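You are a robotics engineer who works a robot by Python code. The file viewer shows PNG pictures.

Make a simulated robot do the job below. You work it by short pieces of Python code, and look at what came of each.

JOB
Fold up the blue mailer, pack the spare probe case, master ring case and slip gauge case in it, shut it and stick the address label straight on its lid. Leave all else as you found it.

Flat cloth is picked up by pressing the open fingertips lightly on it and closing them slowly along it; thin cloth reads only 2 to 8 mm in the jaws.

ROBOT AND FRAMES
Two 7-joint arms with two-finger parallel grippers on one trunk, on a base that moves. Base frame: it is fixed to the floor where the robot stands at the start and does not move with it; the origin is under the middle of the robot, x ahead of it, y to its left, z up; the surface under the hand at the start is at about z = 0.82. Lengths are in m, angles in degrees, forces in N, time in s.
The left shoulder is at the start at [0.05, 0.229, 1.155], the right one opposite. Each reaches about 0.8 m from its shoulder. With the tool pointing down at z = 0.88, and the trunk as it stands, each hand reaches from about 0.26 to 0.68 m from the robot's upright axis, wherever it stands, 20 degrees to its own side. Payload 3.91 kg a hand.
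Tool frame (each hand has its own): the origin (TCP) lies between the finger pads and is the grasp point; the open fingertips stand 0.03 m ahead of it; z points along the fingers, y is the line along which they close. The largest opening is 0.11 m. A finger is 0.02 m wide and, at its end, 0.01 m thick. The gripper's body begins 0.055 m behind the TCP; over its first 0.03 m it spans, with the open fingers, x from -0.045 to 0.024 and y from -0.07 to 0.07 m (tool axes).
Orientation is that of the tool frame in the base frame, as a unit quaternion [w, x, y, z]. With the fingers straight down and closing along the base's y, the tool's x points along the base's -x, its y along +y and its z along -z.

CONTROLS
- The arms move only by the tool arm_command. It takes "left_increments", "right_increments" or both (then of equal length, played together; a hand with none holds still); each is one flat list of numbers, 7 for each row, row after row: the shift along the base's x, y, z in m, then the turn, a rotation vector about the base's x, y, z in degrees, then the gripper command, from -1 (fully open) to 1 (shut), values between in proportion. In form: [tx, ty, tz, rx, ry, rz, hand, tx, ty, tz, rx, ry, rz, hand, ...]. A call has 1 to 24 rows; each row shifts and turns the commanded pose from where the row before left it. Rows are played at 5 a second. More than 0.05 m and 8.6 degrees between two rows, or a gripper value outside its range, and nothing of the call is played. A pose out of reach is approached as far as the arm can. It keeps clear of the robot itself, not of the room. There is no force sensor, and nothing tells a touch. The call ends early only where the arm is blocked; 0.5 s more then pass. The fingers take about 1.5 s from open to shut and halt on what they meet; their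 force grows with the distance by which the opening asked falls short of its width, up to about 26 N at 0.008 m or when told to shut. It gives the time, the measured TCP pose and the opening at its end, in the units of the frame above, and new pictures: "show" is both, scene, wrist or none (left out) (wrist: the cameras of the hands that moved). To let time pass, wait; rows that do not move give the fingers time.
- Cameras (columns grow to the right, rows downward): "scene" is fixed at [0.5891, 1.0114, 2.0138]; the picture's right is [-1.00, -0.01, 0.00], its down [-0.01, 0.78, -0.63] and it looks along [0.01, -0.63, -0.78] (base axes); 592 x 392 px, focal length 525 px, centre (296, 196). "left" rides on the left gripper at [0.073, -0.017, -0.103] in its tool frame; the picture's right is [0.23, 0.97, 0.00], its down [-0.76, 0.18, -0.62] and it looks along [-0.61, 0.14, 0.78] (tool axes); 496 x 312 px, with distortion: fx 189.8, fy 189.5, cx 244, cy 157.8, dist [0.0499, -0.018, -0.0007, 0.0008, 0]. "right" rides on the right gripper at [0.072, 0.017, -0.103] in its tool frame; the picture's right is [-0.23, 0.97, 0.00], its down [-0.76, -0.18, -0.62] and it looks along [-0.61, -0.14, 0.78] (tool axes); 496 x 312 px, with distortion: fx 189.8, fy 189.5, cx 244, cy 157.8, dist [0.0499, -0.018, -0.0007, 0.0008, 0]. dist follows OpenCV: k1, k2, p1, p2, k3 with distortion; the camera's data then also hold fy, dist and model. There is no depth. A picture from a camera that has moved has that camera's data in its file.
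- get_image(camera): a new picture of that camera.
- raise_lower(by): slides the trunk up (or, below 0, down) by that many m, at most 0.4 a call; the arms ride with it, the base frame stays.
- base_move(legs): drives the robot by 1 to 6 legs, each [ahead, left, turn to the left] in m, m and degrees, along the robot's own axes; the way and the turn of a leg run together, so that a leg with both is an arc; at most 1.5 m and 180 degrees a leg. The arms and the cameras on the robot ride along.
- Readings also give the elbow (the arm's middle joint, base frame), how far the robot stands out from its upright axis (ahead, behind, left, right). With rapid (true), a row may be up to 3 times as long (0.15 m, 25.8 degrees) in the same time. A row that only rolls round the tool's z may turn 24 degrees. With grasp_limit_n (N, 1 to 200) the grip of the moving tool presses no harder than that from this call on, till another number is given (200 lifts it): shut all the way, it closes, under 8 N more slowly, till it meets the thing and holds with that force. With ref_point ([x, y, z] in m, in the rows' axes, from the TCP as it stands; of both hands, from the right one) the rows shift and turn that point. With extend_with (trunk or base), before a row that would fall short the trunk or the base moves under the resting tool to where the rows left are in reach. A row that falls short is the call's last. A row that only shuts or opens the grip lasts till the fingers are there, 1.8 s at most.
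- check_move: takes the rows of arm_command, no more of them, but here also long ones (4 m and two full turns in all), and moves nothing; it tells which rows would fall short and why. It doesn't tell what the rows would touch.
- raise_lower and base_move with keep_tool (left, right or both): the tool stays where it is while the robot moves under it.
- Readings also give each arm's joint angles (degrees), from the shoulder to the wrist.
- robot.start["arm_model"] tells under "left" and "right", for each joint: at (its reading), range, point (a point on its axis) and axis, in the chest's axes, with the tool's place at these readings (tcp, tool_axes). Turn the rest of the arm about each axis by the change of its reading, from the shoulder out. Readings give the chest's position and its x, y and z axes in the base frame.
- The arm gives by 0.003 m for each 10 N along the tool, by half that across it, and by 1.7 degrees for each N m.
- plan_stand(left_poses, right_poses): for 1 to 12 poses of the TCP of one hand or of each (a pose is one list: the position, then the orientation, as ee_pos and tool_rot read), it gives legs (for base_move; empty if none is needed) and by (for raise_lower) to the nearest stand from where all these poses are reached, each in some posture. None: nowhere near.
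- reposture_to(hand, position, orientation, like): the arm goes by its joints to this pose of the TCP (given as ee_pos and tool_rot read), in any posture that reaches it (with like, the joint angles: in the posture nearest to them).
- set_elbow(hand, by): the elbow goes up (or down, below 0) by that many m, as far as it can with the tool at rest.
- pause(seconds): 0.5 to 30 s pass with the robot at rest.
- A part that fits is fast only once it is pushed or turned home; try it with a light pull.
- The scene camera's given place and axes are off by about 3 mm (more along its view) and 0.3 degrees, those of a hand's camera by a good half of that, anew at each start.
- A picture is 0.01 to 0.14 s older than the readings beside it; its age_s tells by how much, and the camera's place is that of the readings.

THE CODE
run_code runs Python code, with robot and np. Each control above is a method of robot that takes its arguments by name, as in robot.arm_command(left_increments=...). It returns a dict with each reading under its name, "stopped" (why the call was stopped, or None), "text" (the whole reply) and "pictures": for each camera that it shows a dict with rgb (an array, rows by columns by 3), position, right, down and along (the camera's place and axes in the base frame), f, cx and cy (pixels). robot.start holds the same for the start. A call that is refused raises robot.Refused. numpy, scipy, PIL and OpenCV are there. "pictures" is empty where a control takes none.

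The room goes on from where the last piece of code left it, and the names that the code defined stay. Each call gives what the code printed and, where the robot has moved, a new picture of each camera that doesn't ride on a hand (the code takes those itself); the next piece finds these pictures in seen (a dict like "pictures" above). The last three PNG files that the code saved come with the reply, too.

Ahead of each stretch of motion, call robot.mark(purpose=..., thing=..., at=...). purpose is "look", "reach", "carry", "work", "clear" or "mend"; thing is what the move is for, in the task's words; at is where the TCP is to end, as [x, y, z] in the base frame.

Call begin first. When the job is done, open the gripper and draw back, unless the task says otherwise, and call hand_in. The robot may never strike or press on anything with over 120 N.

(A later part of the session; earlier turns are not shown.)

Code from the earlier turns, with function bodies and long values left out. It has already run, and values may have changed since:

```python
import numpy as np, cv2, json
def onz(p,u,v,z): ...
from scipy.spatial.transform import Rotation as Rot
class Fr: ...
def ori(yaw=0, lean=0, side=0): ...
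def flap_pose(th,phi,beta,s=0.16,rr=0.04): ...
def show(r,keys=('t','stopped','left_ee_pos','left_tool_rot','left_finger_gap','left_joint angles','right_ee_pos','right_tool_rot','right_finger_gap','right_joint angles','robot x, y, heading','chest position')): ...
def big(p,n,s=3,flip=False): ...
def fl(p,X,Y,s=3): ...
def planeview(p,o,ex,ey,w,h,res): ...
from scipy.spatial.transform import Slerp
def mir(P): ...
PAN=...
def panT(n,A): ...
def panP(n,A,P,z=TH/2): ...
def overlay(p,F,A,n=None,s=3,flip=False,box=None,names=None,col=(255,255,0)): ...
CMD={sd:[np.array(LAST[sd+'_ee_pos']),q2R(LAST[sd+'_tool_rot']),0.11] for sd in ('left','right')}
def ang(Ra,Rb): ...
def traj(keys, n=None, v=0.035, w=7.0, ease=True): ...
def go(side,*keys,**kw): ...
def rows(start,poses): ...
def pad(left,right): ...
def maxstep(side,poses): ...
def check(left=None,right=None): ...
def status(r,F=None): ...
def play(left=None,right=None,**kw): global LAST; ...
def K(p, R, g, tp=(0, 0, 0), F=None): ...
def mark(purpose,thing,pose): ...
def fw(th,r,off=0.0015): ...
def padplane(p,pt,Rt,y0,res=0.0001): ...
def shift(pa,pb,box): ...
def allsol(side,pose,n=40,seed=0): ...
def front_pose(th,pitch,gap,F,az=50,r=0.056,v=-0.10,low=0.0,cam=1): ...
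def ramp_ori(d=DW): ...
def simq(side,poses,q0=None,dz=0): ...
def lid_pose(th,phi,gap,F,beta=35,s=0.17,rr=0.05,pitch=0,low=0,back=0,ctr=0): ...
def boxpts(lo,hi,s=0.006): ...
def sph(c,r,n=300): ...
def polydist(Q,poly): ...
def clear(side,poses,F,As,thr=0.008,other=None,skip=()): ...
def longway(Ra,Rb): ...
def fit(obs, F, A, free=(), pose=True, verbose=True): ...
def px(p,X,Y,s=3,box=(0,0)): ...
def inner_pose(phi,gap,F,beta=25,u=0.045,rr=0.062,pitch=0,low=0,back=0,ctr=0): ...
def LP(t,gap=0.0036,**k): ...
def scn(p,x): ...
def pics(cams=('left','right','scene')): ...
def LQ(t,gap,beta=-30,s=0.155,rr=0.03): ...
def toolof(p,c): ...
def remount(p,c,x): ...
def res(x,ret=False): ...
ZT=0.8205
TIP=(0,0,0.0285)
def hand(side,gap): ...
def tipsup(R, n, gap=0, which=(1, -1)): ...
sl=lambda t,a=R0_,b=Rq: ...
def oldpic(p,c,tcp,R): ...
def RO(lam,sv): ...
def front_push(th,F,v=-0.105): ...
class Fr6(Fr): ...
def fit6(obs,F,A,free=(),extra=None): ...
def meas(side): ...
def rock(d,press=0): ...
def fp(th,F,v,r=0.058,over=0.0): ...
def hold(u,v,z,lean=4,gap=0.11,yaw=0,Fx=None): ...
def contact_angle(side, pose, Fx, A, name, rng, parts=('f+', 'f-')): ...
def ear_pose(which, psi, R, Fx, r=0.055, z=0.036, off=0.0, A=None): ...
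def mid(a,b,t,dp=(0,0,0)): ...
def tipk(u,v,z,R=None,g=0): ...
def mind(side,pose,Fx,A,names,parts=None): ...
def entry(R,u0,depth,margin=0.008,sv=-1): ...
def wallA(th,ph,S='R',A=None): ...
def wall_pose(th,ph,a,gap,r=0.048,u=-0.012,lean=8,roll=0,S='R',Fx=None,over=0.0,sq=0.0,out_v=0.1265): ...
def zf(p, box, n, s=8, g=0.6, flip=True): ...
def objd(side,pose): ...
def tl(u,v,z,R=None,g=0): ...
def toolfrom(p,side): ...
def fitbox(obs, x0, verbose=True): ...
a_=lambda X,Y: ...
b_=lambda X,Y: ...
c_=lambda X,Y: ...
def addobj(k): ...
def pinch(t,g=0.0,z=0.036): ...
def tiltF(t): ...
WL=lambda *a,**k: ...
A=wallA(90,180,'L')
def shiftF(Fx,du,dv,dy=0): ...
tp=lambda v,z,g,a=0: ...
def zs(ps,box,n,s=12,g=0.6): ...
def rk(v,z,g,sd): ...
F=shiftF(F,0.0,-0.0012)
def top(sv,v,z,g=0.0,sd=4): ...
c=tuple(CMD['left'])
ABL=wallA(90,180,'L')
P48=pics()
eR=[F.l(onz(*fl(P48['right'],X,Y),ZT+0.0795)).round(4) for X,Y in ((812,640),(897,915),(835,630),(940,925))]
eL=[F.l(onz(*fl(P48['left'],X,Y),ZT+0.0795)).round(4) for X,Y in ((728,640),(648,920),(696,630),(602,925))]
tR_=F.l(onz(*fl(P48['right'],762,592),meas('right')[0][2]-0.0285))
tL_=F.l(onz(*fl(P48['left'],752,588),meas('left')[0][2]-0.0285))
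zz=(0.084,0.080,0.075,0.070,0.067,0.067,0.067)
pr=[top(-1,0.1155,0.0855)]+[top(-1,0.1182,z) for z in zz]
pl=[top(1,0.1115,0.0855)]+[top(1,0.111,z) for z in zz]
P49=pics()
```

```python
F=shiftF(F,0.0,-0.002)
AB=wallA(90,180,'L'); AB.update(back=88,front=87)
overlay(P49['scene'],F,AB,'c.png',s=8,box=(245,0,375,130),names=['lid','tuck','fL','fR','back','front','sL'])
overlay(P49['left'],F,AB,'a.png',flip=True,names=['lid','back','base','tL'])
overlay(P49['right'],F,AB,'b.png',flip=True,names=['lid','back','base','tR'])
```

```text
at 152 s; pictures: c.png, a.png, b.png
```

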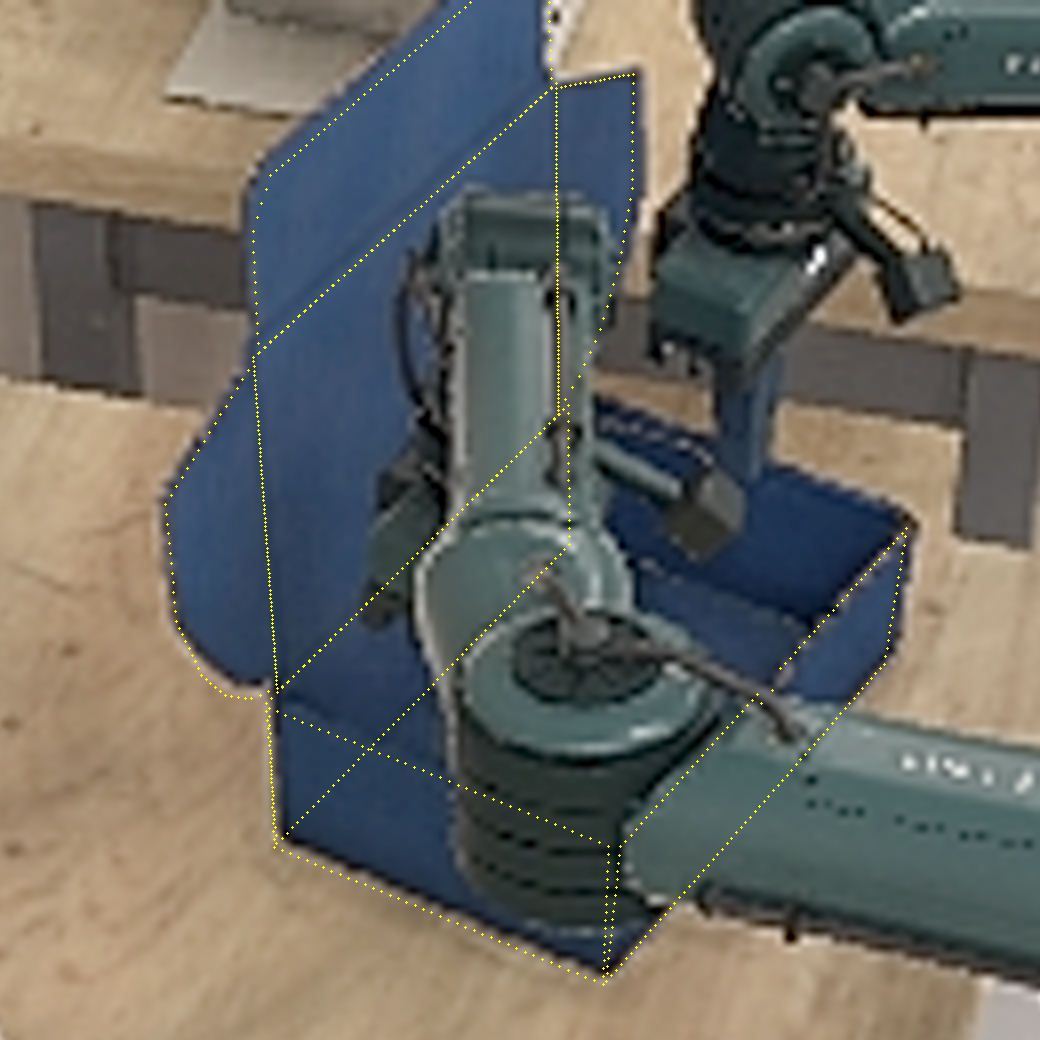

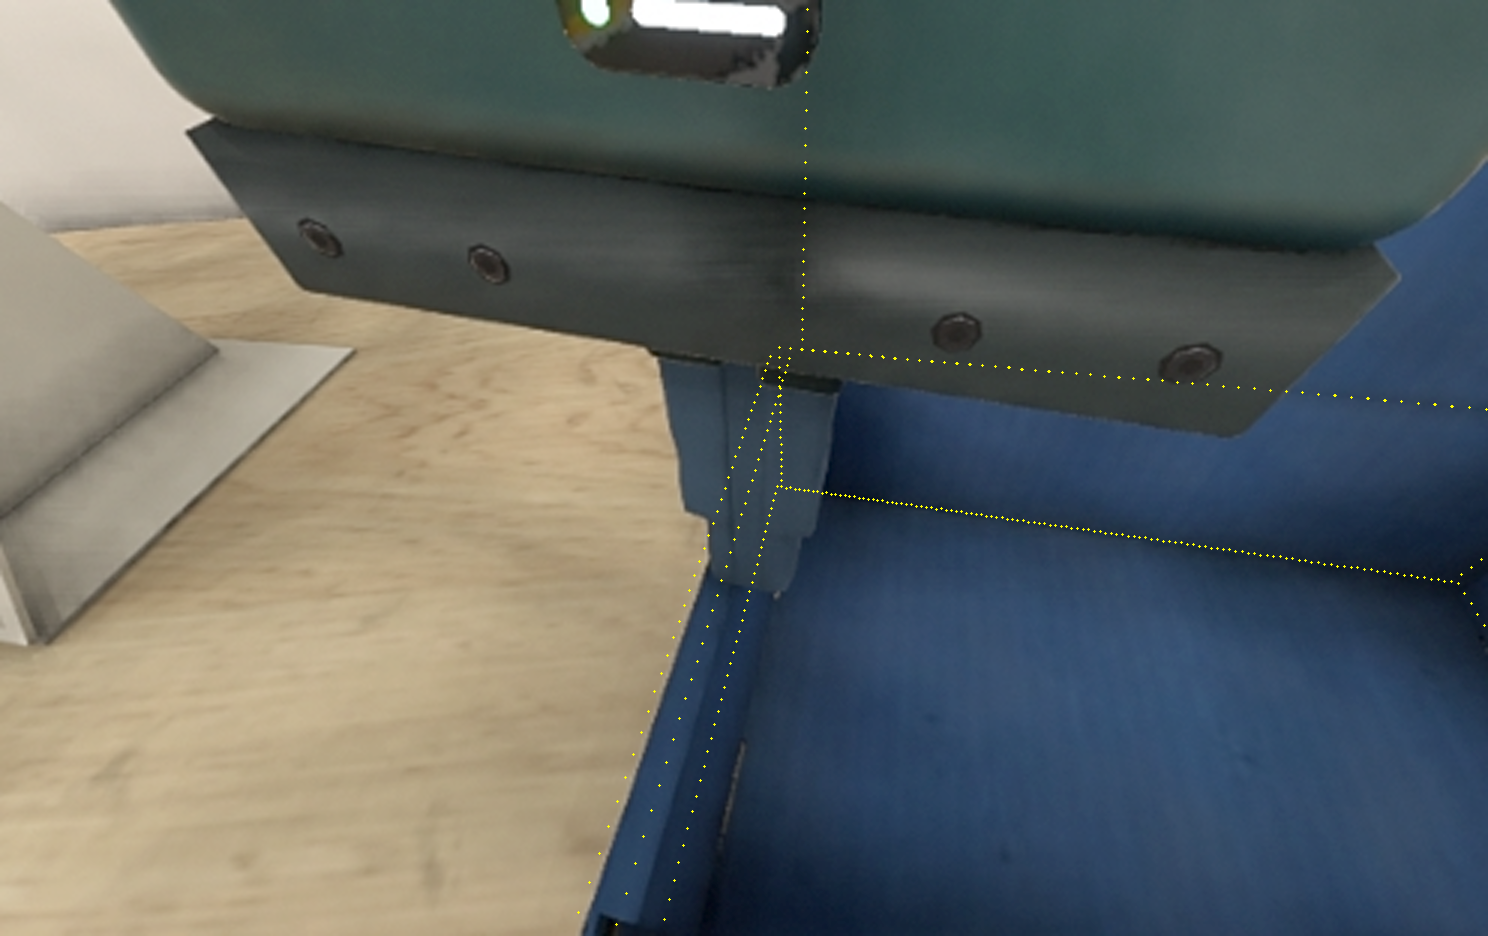

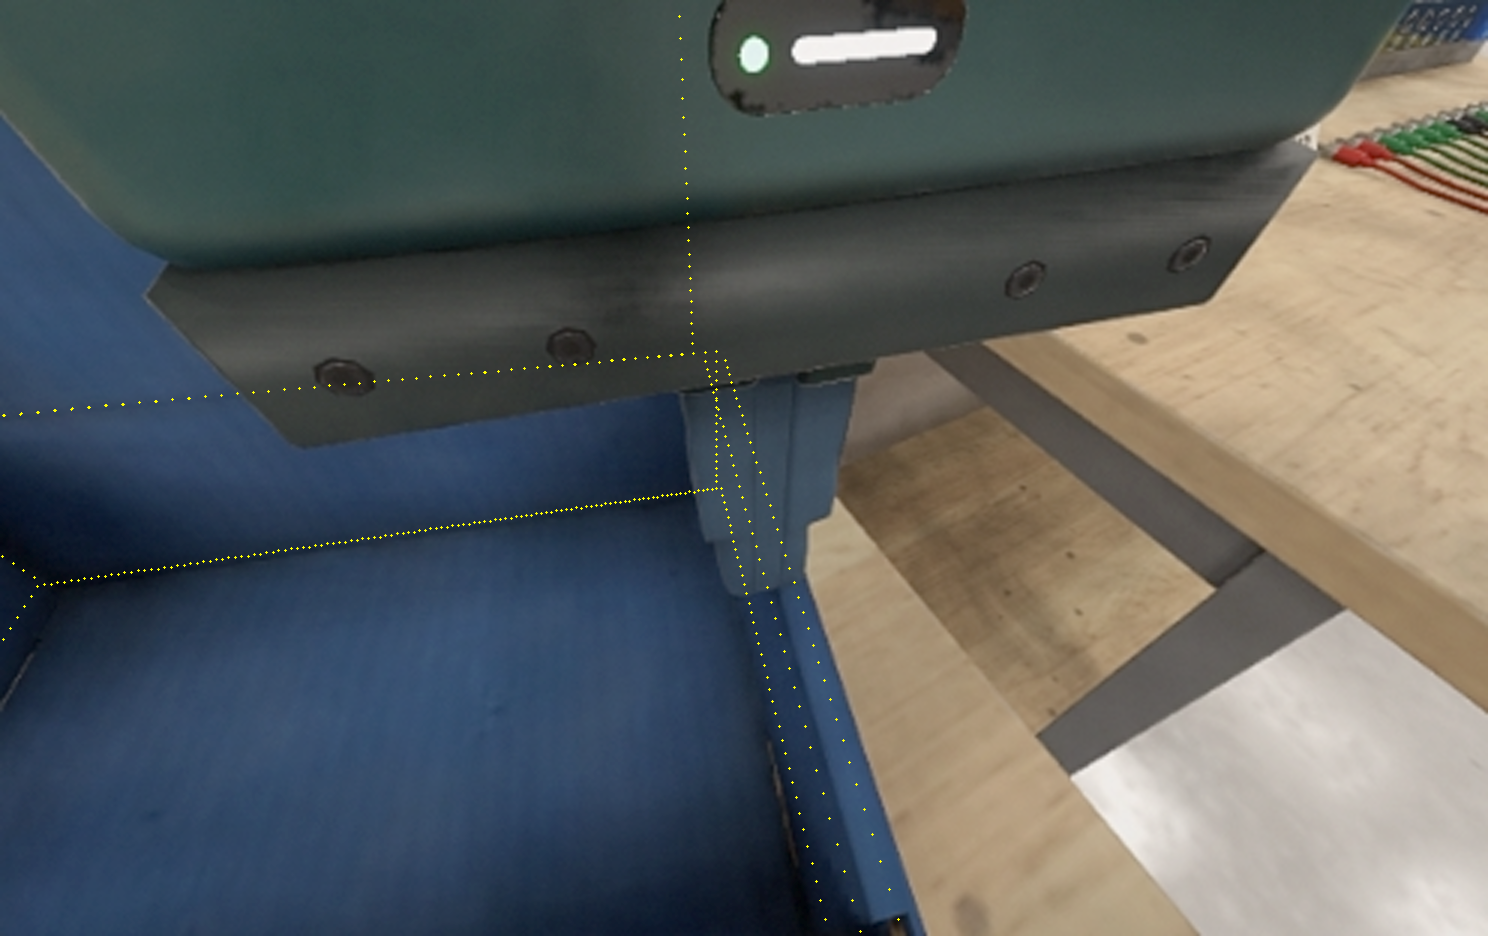

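```python
def Rflap(S,psi,beta):
    sv=-1 if S=='R' else 1; p,b=np.radians([psi,beta])
    z=np.array([np.sin(p)*np.cos(b),-sv*np.cos(p)*np.cos(b),-np.sin(b)]); y=-sv*np.array([np.cos(p),sv*np.sin(p),0])
    return np.c_[np.cross(y,z),y,z]
def flap_pose(S,phi,psi,gap,beta=22,s=0.078,r=0.05,over=0.0,sq=0.0,A=None,Fx=None):
    Fx=Fx or F; sv=-1 if S=='R' else 1; A=dict(A or AB); A['f'+S]=phi; R=Rflap(S,psi,beta)
    Rn,tn=panT('f'+S,A); c=Rn@np.array([0.157+s,sv*(0.1145+r),0])+tn; out=-Rn[:,2]
    Rl,tl_=panT('lid',A); fs=sv   # sign of the front finger along tool y
    def place(g):
        H=hand('right',g); X=H['f+']*[1,fs,1]
        if g<0.004: X=np.vstack([X,X*[1,-1,1]])
        ref=R@np.array([0,fs*(g/2+(0.003 if g>=0.004 else 0)),0.0285]); p=c-ref
        Q=(X@R.T+p-tn)@Rn; ins=polydist(Q[:,:2],PAN['f'+S][3])<0.0015
        return p+(Q[ins,2].max()-0.0005-over)*out
    g=gap
    if gap is None:
        for g in np.arange(0.10,0.004,-0.0005):
            X=hand('right',g)['f+']*[1,-fs,1]; Q=(X@R.T+place(g)-tl_)@Rl; ins=np.abs(Q[:,1])<0.118
            if ins.any() and Q[ins,2].max()>0: break
    return (Fx.w(place(g)),Fx.R@R,max(g-sq,0))
FS=[(2,26,0,0.052),(20,26,0,0.052),(40,24,0,0.05),(60,20,0.02,0.05),(80,13,0.048,0.05),(100,7,None,0.05),(120,4,None,0.05),(135,3,None,0.05),(146,3,None,0.05)]
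HL=hold(-0.022,0.033,0.004,lean=7,gap=0.104)
for ph,ps,g,r_ in FS:
    k=flap_pose('R',ph,ps,g,r=r_); A=dict(AB,fR=ph)
    print(ph,round(k[2],3),[F.l(k[0]+k[1]@np.array([0,s_*k[2]/2,0.0285])).round(3) for s_ in(-1,1)],mind('right',k,F,A,['fR','lid'],['f-']).round(3),mind('right',k,F,A,['fR','lid'],['f+']).round(3),simq('right',[k])[0][:2])
    clear('right',[k],F,A,thr=0.012,other=[HL],skip=('fR','lid'))
clear('left',[HL],F,dict(AB,fR=140,lid=12),thr=0.012,skip=('base','table'))
```

```text
2 0.0 [array([ 0.103, -0.167,  0.154]), array([ 0.103, -0.167,  0.154])] [-0.     0.045] [0.009 0.051] (array([ 50.,  38., -28.,  64., -74.,  67., -65.]), 0.0001)
   right clear
20 0.0 [array([ 0.081, -0.168,  0.155]), array([ 0.081, -0.168,  0.155])] [-0.     0.046] [0.009 0.049] (array([ 46.,  41., -27.,  72., -73.,  66., -62.]), 0.0001)
   right clear
40 0.0 [array([ 0.064, -0.16 ,  0.155]), array([ 0.064, -0.16 ,  0.155])] [-0.001  0.046] [0.009 0.046] (array([ 44.,  43., -27.,  76., -72.,  66., -62.]), 0.0001)
   right clear
60 0.02 [array([ 0.051, -0.148,  0.156]), array([ 0.07 , -0.155,  0.156])] [-0.001  0.045] [0.022 0.039] (array([ 45.,  41., -28.,  73., -71.,  70., -64.]), 0.0001)
   right clear
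80 0.048 [array([ 0.042, -0.131,  0.156]), array([ 0.089, -0.141,  0.156])] [-0.     0.045] [0.022 0.022] (array([ 51.,  36., -30.,  64., -70.,  77., -70.]), 0.0)
   right clear
100 0.049 [array([ 0.04 , -0.111,  0.156]), array([ 0.089, -0.117,  0.156])] [-0.001  0.045] [0. 0.] (array([ 55.,  32., -31.,  58., -70.,  82., -74.]), 0.0)
   right clear
120 0.046 [array([ 0.044, -0.094,  0.156]), array([ 0.091, -0.098,  0.156])] [-0.     0.041] [0. 0.] (array([ 57.,  29., -32.,  54., -70.,  85., -76.]), 0.0)
   right clear
135 0.04 [array([ 0.051, -0.083,  0.156]), array([ 0.091, -0.085,  0.156])] [-0.     0.035] [0. 0.] (array([ 59.,  27., -33.,  52., -71.,  85., -77.]), 0.0)
   right clear
146 0.033 [array([ 0.058, -0.076,  0.156]), array([ 0.091, -0.078,  0.156])] [-0.     0.028] [-0. -0.] (array([ 59.,  26., -33.,  51., -72.,  85., -77.]), 0.0)
   right clear
   left clear
at 152 s; pictures: none, as the robot has not moved
```

```python
def slerp(Ra,Rb,t): return Slerp([0,1],Rot.from_matrix([Ra,Rb]))(t).as_matrix()
Ra=F.R.T@CMD['right'][1]; Rb=Rflap('R',26,22); print(ang(Ra,Rb))
tk=lambda p,R,g=0:K(p,R,g,TIP,F)
pr=go('right',top(-1,0.12,0.088),tk([0.0,-0.15,0.12],slerp(Ra,Rb,0.3)),tk([0.04,-0.20,0.145],slerp(Ra,Rb,0.75)),tk([0.085,-0.212,0.154],Rb),tk([0.112,-0.2,0.154],Rb),tk([0.117,-0.176,0.154],Rb),n=24,w=7)
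pl=go('left',top(1,0.11,0.09),K([-0.01,0.075,0.094],ori(0,5,2),0.04,TIP,F),hold(-0.02,0.037,0.07,lean=7,gap=0.09),hold(-0.022,0.033,0.025,lean=7,gap=0.102),hold(-0.022,0.033,-0.005,lean=7,gap=0.102),n=15,v=0.022)
check(pl,pr)
clear('right',pr[2:],F,AB,thr=0.008,other=pl[2:]); clear('left',pl[2:-3],F,AB,thr=0.008)
```

```text
131.0915723122206
24 rows {'left': (np.float64(0.0164), np.float64(0.96)), 'right': (np.float64(0.0261), np.float64(6.57))}
every row is in reach
   right clear
   left clear
at 152 s; pictures: scene
```

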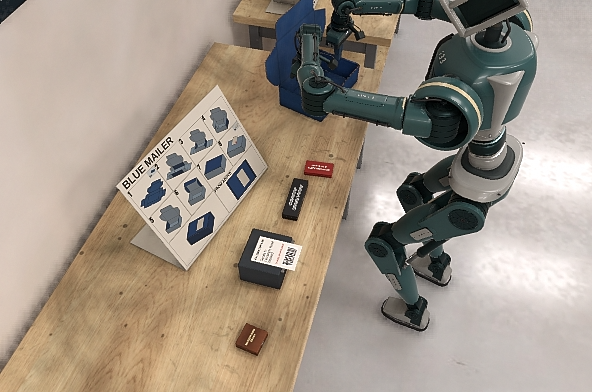

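```python
mark('reach','blue mailer right lid flap',pr[-1])
r=play(pl,pr)
P50=pics()
overlay(P50['left'],F,AB,'a.png',flip=True,names=['base']);overlay(P50['right'],F,AB,'b.png',flip=True,names=['lid','fR','back','sR']);overlay(P50['scene'],F,AB,'c.png',s=8,box=(245,0,375,130),names=['lid','tuck','fL','fR','back','front','sL'])
```

```text
left M [-0.0455 -0.0489  0.0347] meas-cmd mm [ 0.9  1.3 10.3] fk-cmd [ 1.   0.1 15.5] rot [ 0.  -0.3  0.1] gap 0.101 q [79.2, 5.1, -94.7, 68.7, 75.3, -77.8, 65.2]
right M [ 0.0603 -0.2909  0.1648] meas-cmd mm [-0.3 -1.   0.1] fk-cmd [-0.1 -1.3  6.2] rot [-0.2 -0.2 -0.4] gap 0.0 q [53.3, 37.8, -31.4, 58.8, -71.2, 67.8, -68.2]
t 158.1 chest [0.0914, -0.1104, 1.1533] stopped None
at 158 s; pictures: scene, a.png, b.png, c.png
```

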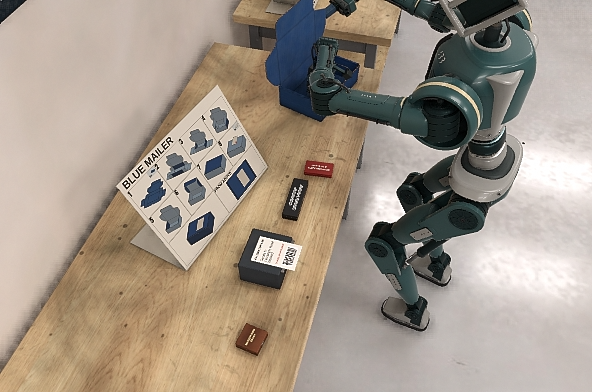

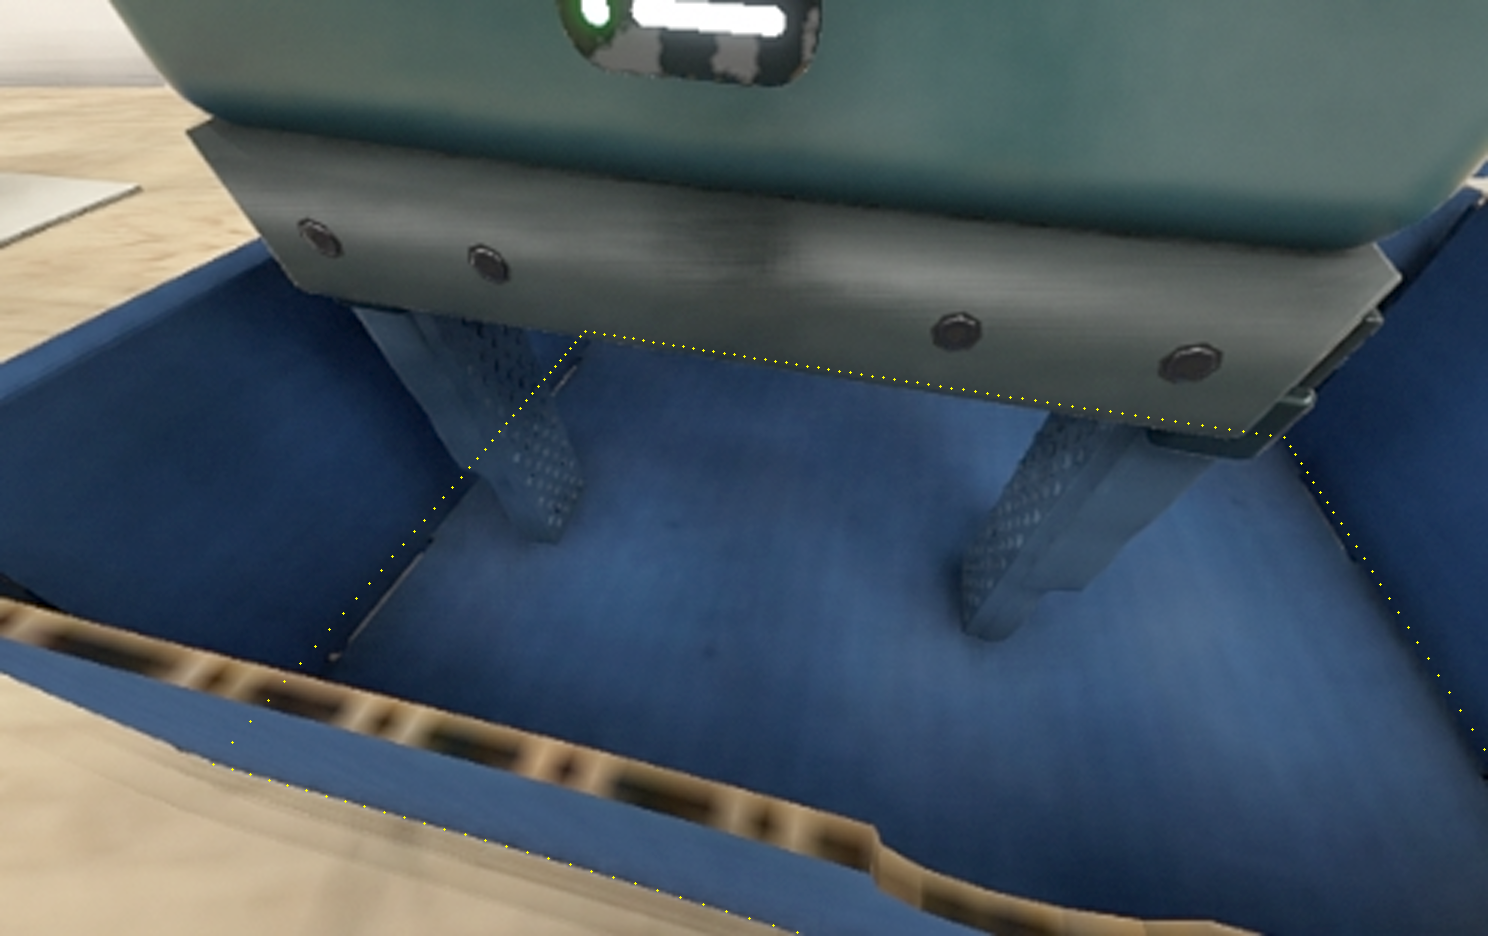

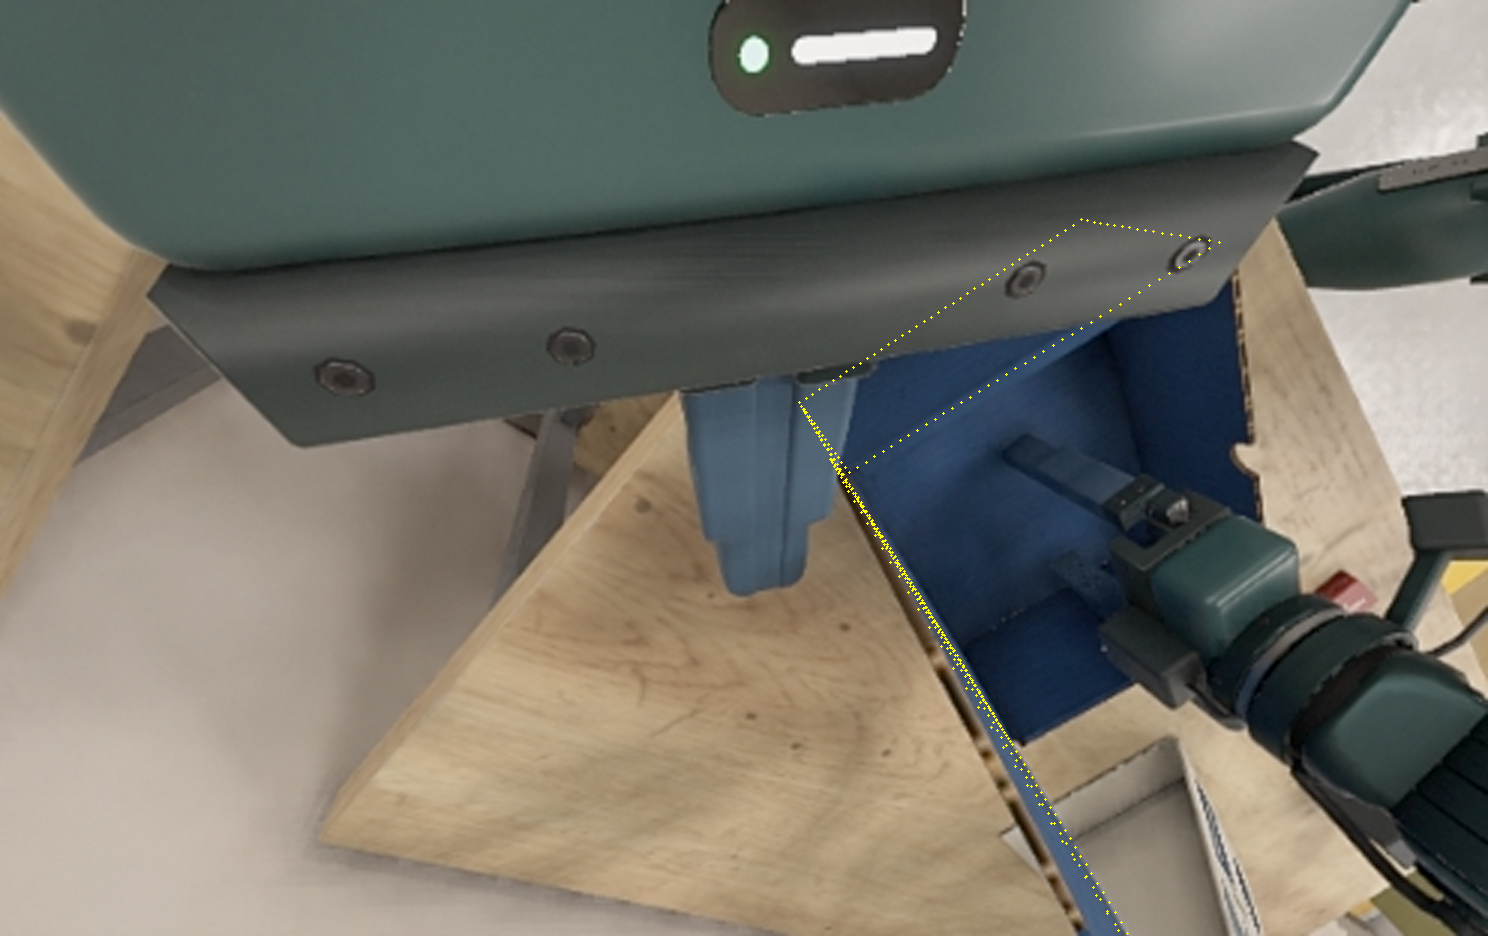

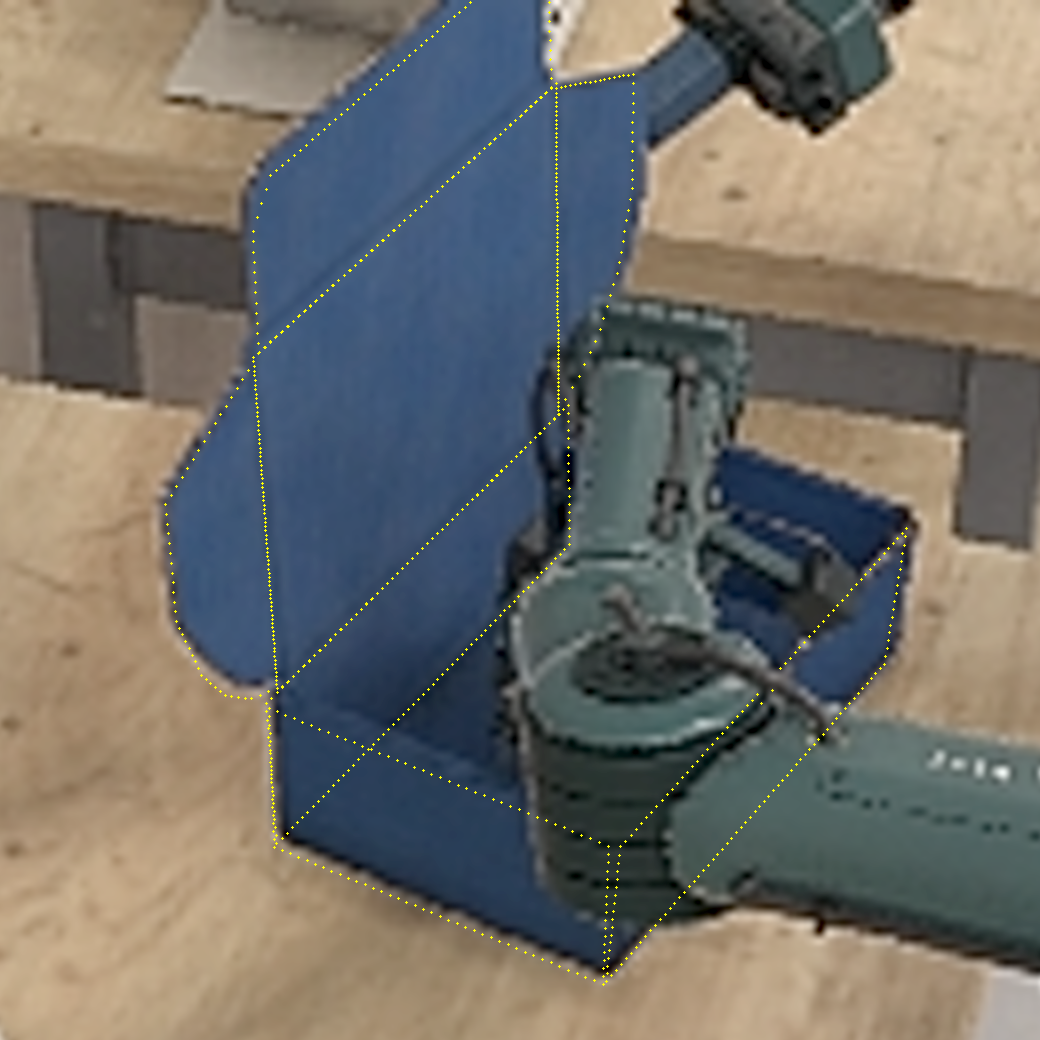

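```python
ks=[flap_pose('R',0,26,0,r=0.055),flap_pose('R',20,26,0,r=0.051),flap_pose('R',40,24,0,r=0.048,over=0.001),flap_pose('R',60,20,0.02,r=0.047,over=0.002),flap_pose('R',80,13,0.05,r=0.047,over=0.002)]
pr=go('right',*ks,n=11,v=0.015)
mark('work','blue mailer right lid flap',pr[-1])
r=play(None,pr)
P51=pics(); A=dict(AB,fR=80)
overlay(P51['right'],F,A,'b.png',flip=True,names=['lid','fR','back','sR']);overlay(P51['scene'],F,A,'c.png',s=8,box=(245,0,375,130),names=['lid','tuck','fL','fR','back','front','sL'])
```

```text
left M [-0.0455 -0.049   0.0347] meas-cmd mm [ 1.   1.2 10.3] fk-cmd [ 1.   0.2 15.5] rot [ 0.  -0.3  0.1] gap 0.1011 q [79.2, 5.1, -94.7, 68.7, 75.3, -77.8, 65.2]
right M [ 0.0198 -0.2493  0.1678] meas-cmd mm [-1.1 -2.1  1.1] fk-cmd [-1.  -2.5  6.7] rot [ 0.1 -0.  -0.2] gap 0.0502 q [51.9, 37.7, -32.5, 64.2, -67.4, 75.6, -70.7]
t 160.7 chest [0.0914, -0.1105, 1.1534] stopped None
at 161 s; pictures: scene, b.png, c.png
```

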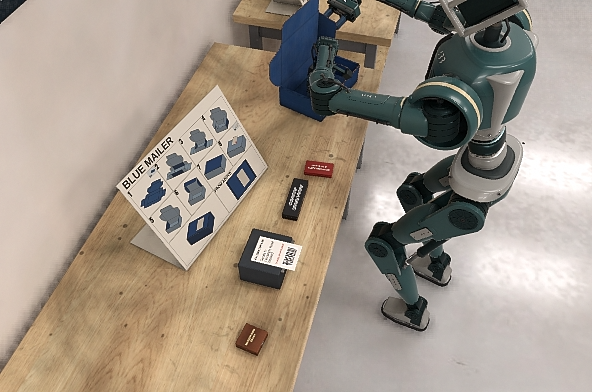

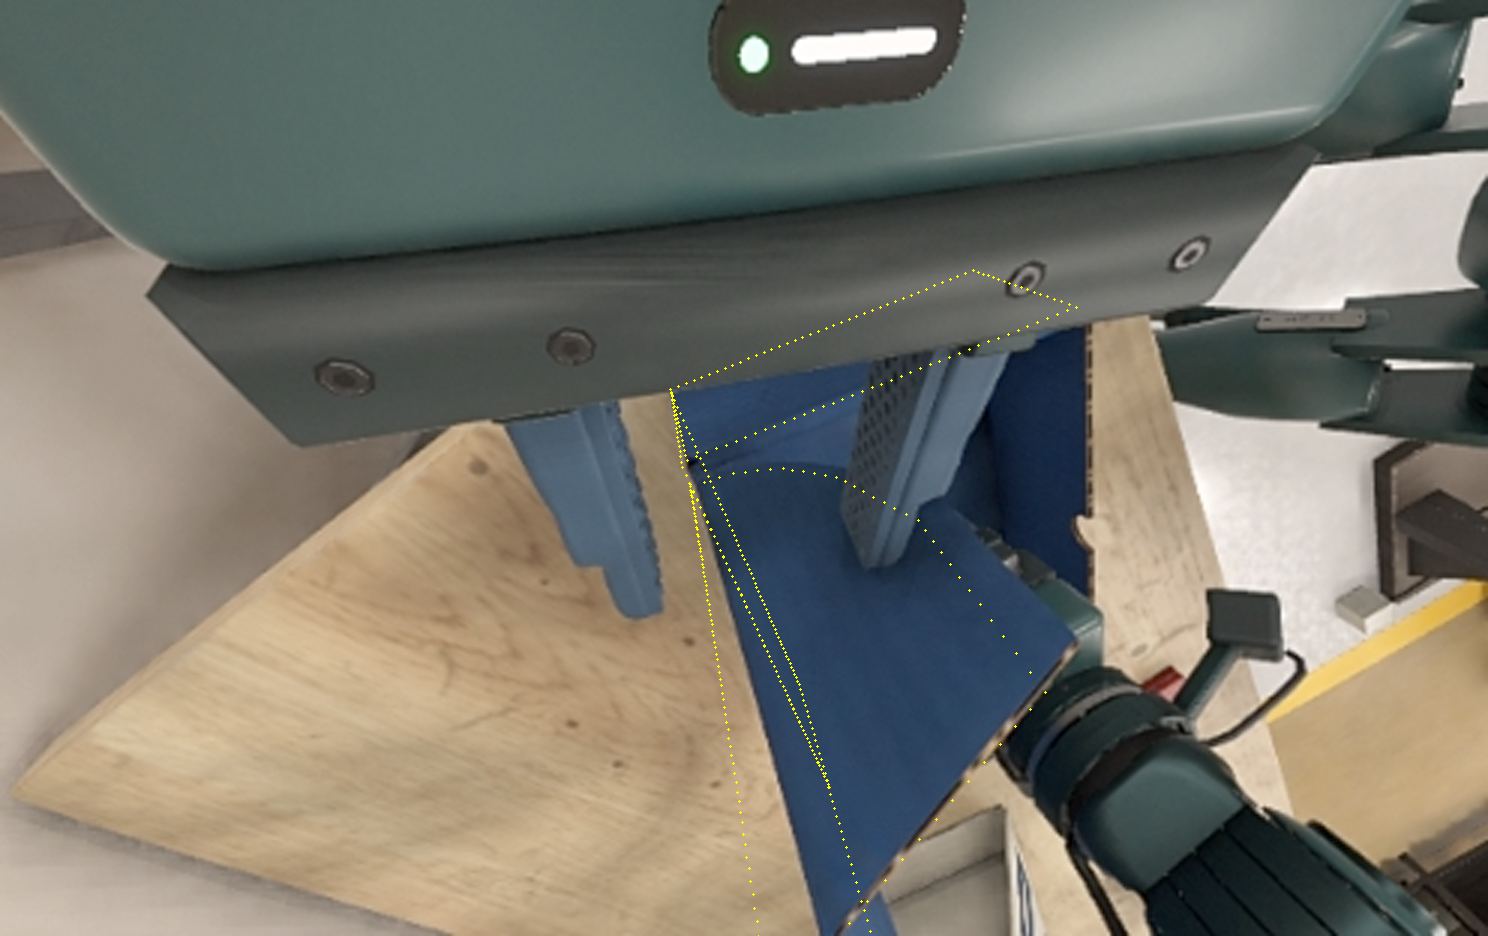

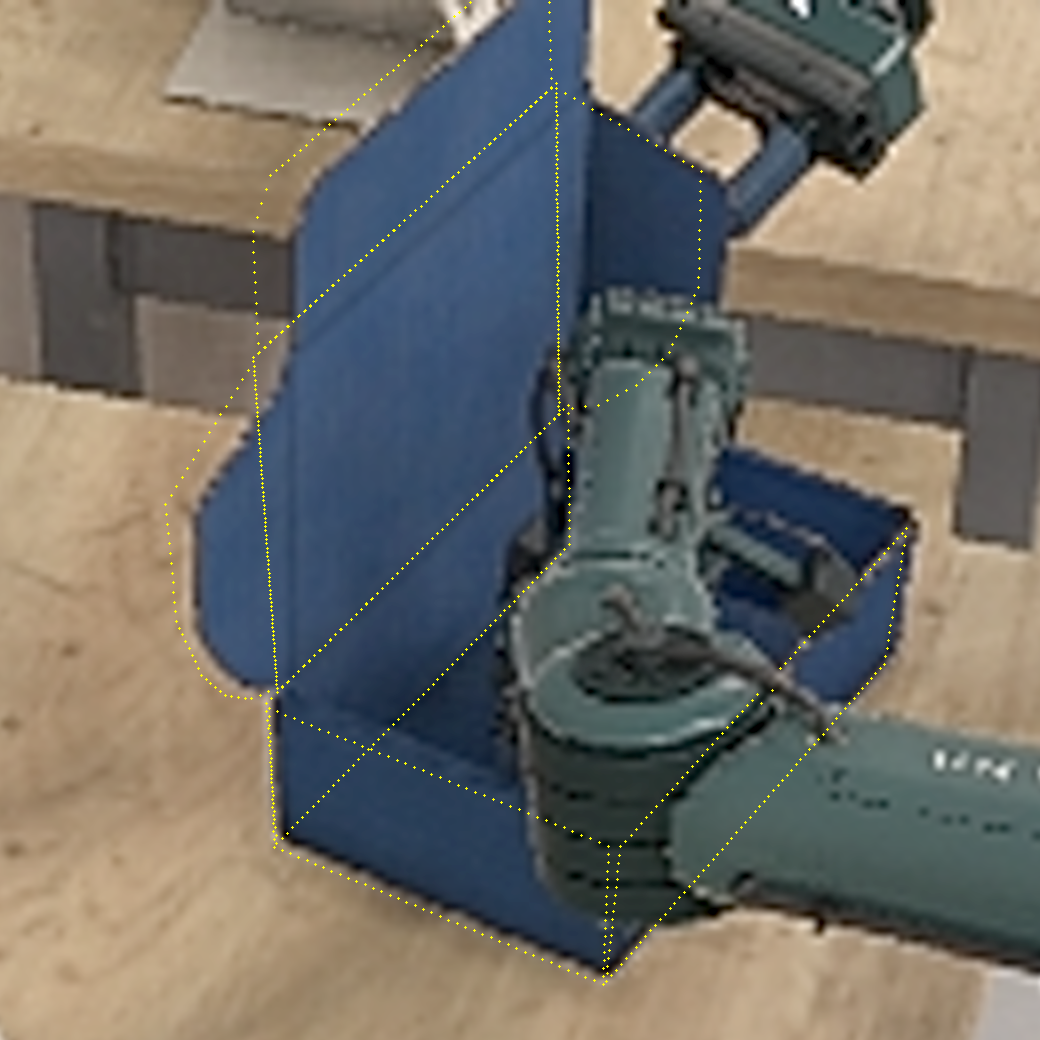

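```python
sc=lambda P,X,Y:px(P['scene'],X,Y,8,(245,0))
pR=P51['right']
obs=[fl(pR,1078,648)+('fR',(0.29,-0.179),0),fl(pR,942,500)+('fR',(0.235,-0.179),0),sc(P51,592,100)+('lid',(0.318,-0.1145)),sc(P51,728,188)+('fR',(0.29,-0.179)),sc(P51,292,360)+('lid',(0.318,0.1145)),sc(P51,194,512)+('fL',(0.29,0.179))]
_,A6=fit(obs,F,A,free=('lid','fR'),pose=False)
p_,R_,g_=meas('right'); Rn,tn=panT('fR',A6); print((F.l(p_+R_@np.array([0,-g_/2-0.004,0.0285]))-tn)@Rn)
```

```text
in M: [-0.0324 -0.0841  0.    ] dyaw -3.51 {'lid': np.float64(5.5), 'fR': np.float64(82.4)} res mm [1.3 2.2 0.8 1.1 1.2 0.3]
[ 0.24027433 -0.15577542 -0.00792283]
at 161 s; pictures: none, as the robot has not moved
```

```python
def fv(S,ph,ps,ld,r,extra=0.0,over=0.001):
    A=dict(AB,lid=ld); k=flap_pose(S,ph,ps,None,r=r,A=A,over=over)
    if extra>0: return flap_pose(S,ph,ps,k[2]+extra,r=r,A=A,over=over)
    return (k[0],k[1],k[2]+extra)
ks=[fv('R',100,7,5,0.043,0.008),fv('R',118,4,4,0.045,0.003),fv('R',132,3,3,0.047,-0.001),fv('R',143,3,3,0.048,-0.0025)]
for k in ks: print(round(k[2],4),[F.l(k[0]+k[1]@np.array([0,s_*k[2]/2,0.0285])).round(3) for s_ in(-1,1)])
pr=go('right',*ks,n=9,v=0.012); pr+=[pr[-1]]
clear('right',pr,F,dict(AB,lid=3,fR=140),thr=0.008,other=[meas('left')],skip=('fR','lid'))
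mark('work','blue mailer right lid flap',pr[-1])
r=play(None,pr)
P52=pics(); A=dict(AB,fR=143,lid=3)
overlay(P52['right'],F,A,'b.png',flip=True,names=['lid','fR','back','sR']);overlay(P52['scene'],F,A,'c.png',s=8,box=(245,0,375,130),names=['lid','tuck','fL','fR','back','front','sL'])
```

```text
0.05 [array([ 0.041, -0.111,  0.152]), array([ 0.09 , -0.117,  0.152])]
0.0445 [array([ 0.043, -0.098,  0.153]), array([ 0.087, -0.101,  0.153])]
0.037 [array([ 0.049, -0.087,  0.154]), array([ 0.086, -0.089,  0.154])]
0.0305 [array([ 0.055, -0.079,  0.154]), array([ 0.085, -0.081,  0.154])]
   right clear
left M [-0.0452 -0.0491  0.0337] meas-cmd mm [1.2 1.1 9.3] fk-cmd [ 1.7  1.9 15.3] rot [-0.  -0.3  0.6] gap 0.1011 q [79.2, 5.3, -94.7, 68.8, 75.2, -77.8, 65.6]
right M [ 0.0288 -0.2022  0.1652] meas-cmd mm [-0.9 -7.7  0.7] fk-cmd [ 0.  -6.4  6.2] rot [-0.2 -0.2 -0.2] gap 0.0325 q [58.7, 29.1, -36.5, 53.4, -67.9, 83.0, -77.2]
t 163.0 chest [0.0916, -0.1103, 1.1516] stopped None
at 163 s; pictures: scene, b.png, c.png
```

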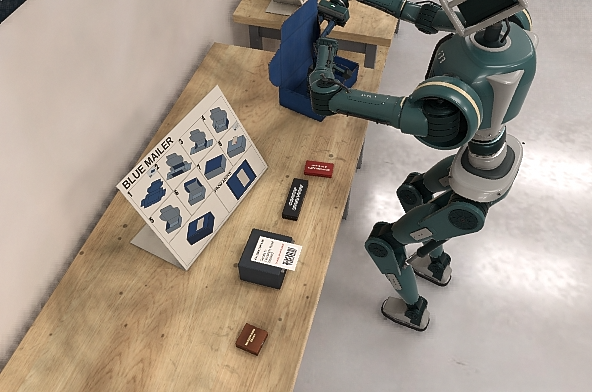

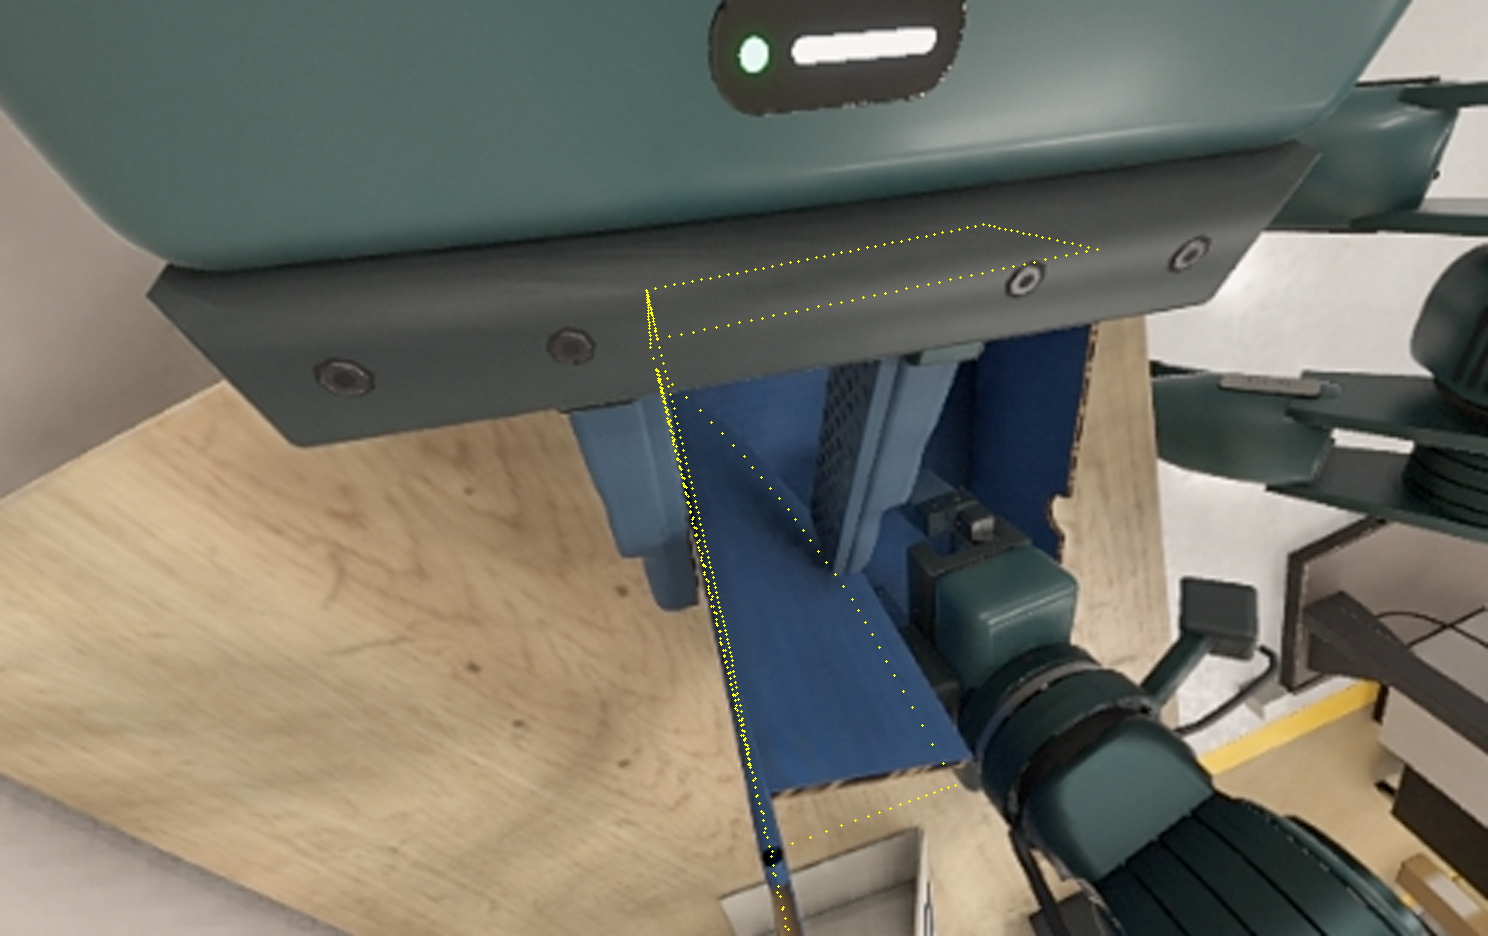

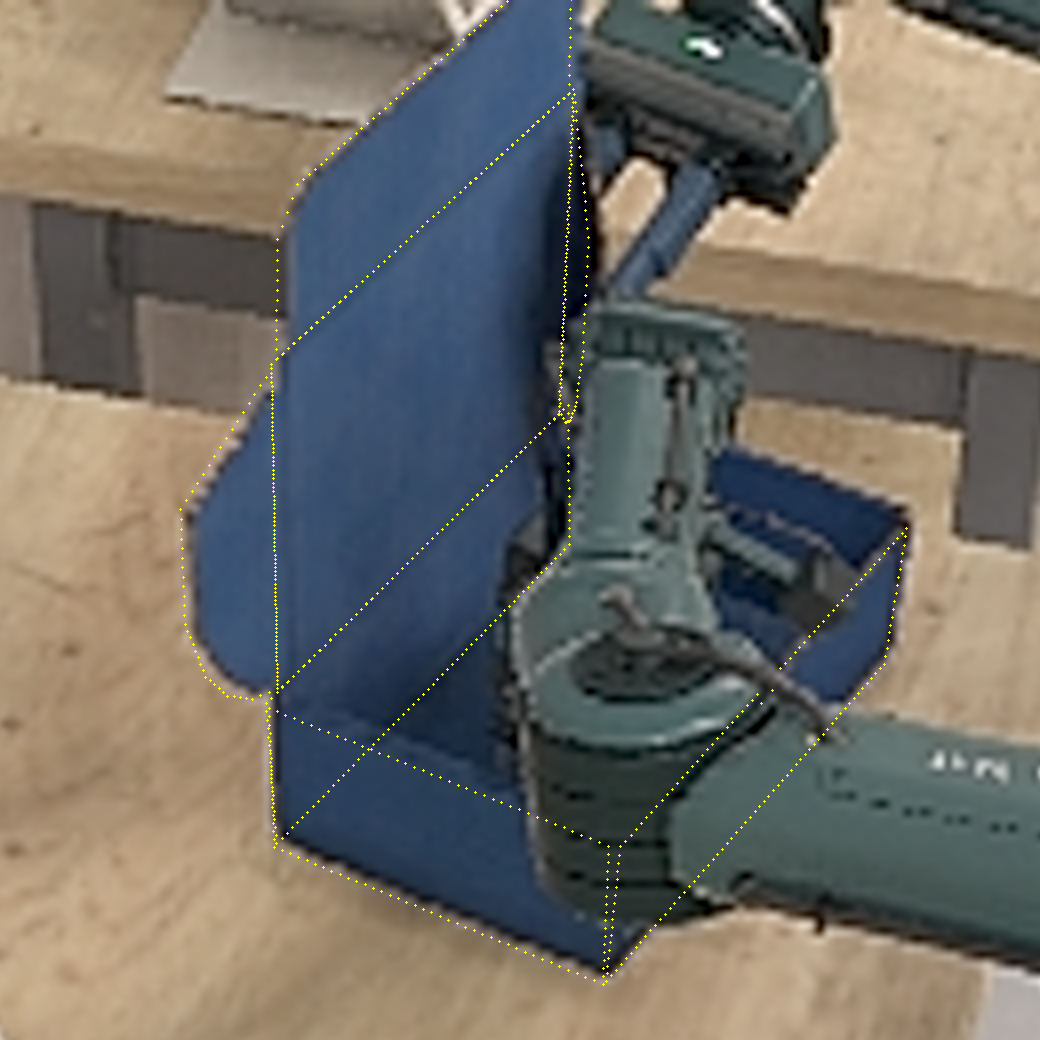

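```python
pR=P52['right']
obs=[fl(pR,972,762)+('fR',(0.29,-0.179),0),fl(pR,773,795)+('fR',(0.316,-0.1145),0),sc(P52,583,95)+('lid',(0.318,-0.1145)),sc(P52,286,362)+('lid',(0.318,0.1145)),sc(P52,190,512)+('fL',(0.29,0.179))]
_,A6=fit(obs,F,A,free=('lid','fR'),pose=False)
_,A7=fit(obs[:2],F,A,free=('lid','fR'),pose=False)
p_,R_,g_=meas('right'); Rn,tn=panT('fR',A6); print((F.l(p_+R_@np.array([0,-g_/2,0.0285]))-tn)@Rn, F.l(p_+R_@np.array([0,-g_/2,0.0285])))
overlay(P52['left'],F,A,'a.png',flip=True,names=['base'])
```

```text
in M: [-0.0324 -0.0841  0.    ] dyaw -3.51 {'lid': np.float64(3.5), 'fR': np.float64(139.8)} res mm [1.2 4.7 1.  1.4 0.8]
in M: [-0.0324 -0.0841  0.    ] dyaw -3.51 {'lid': np.float64(3.2), 'fR': np.float64(139.2)} res mm [1.2 4.6]
[ 0.2356943  -0.15430211 -0.0028096 ] [ 0.05361614 -0.08689269  0.15437946]
at 163 s; pictures: a.png
```

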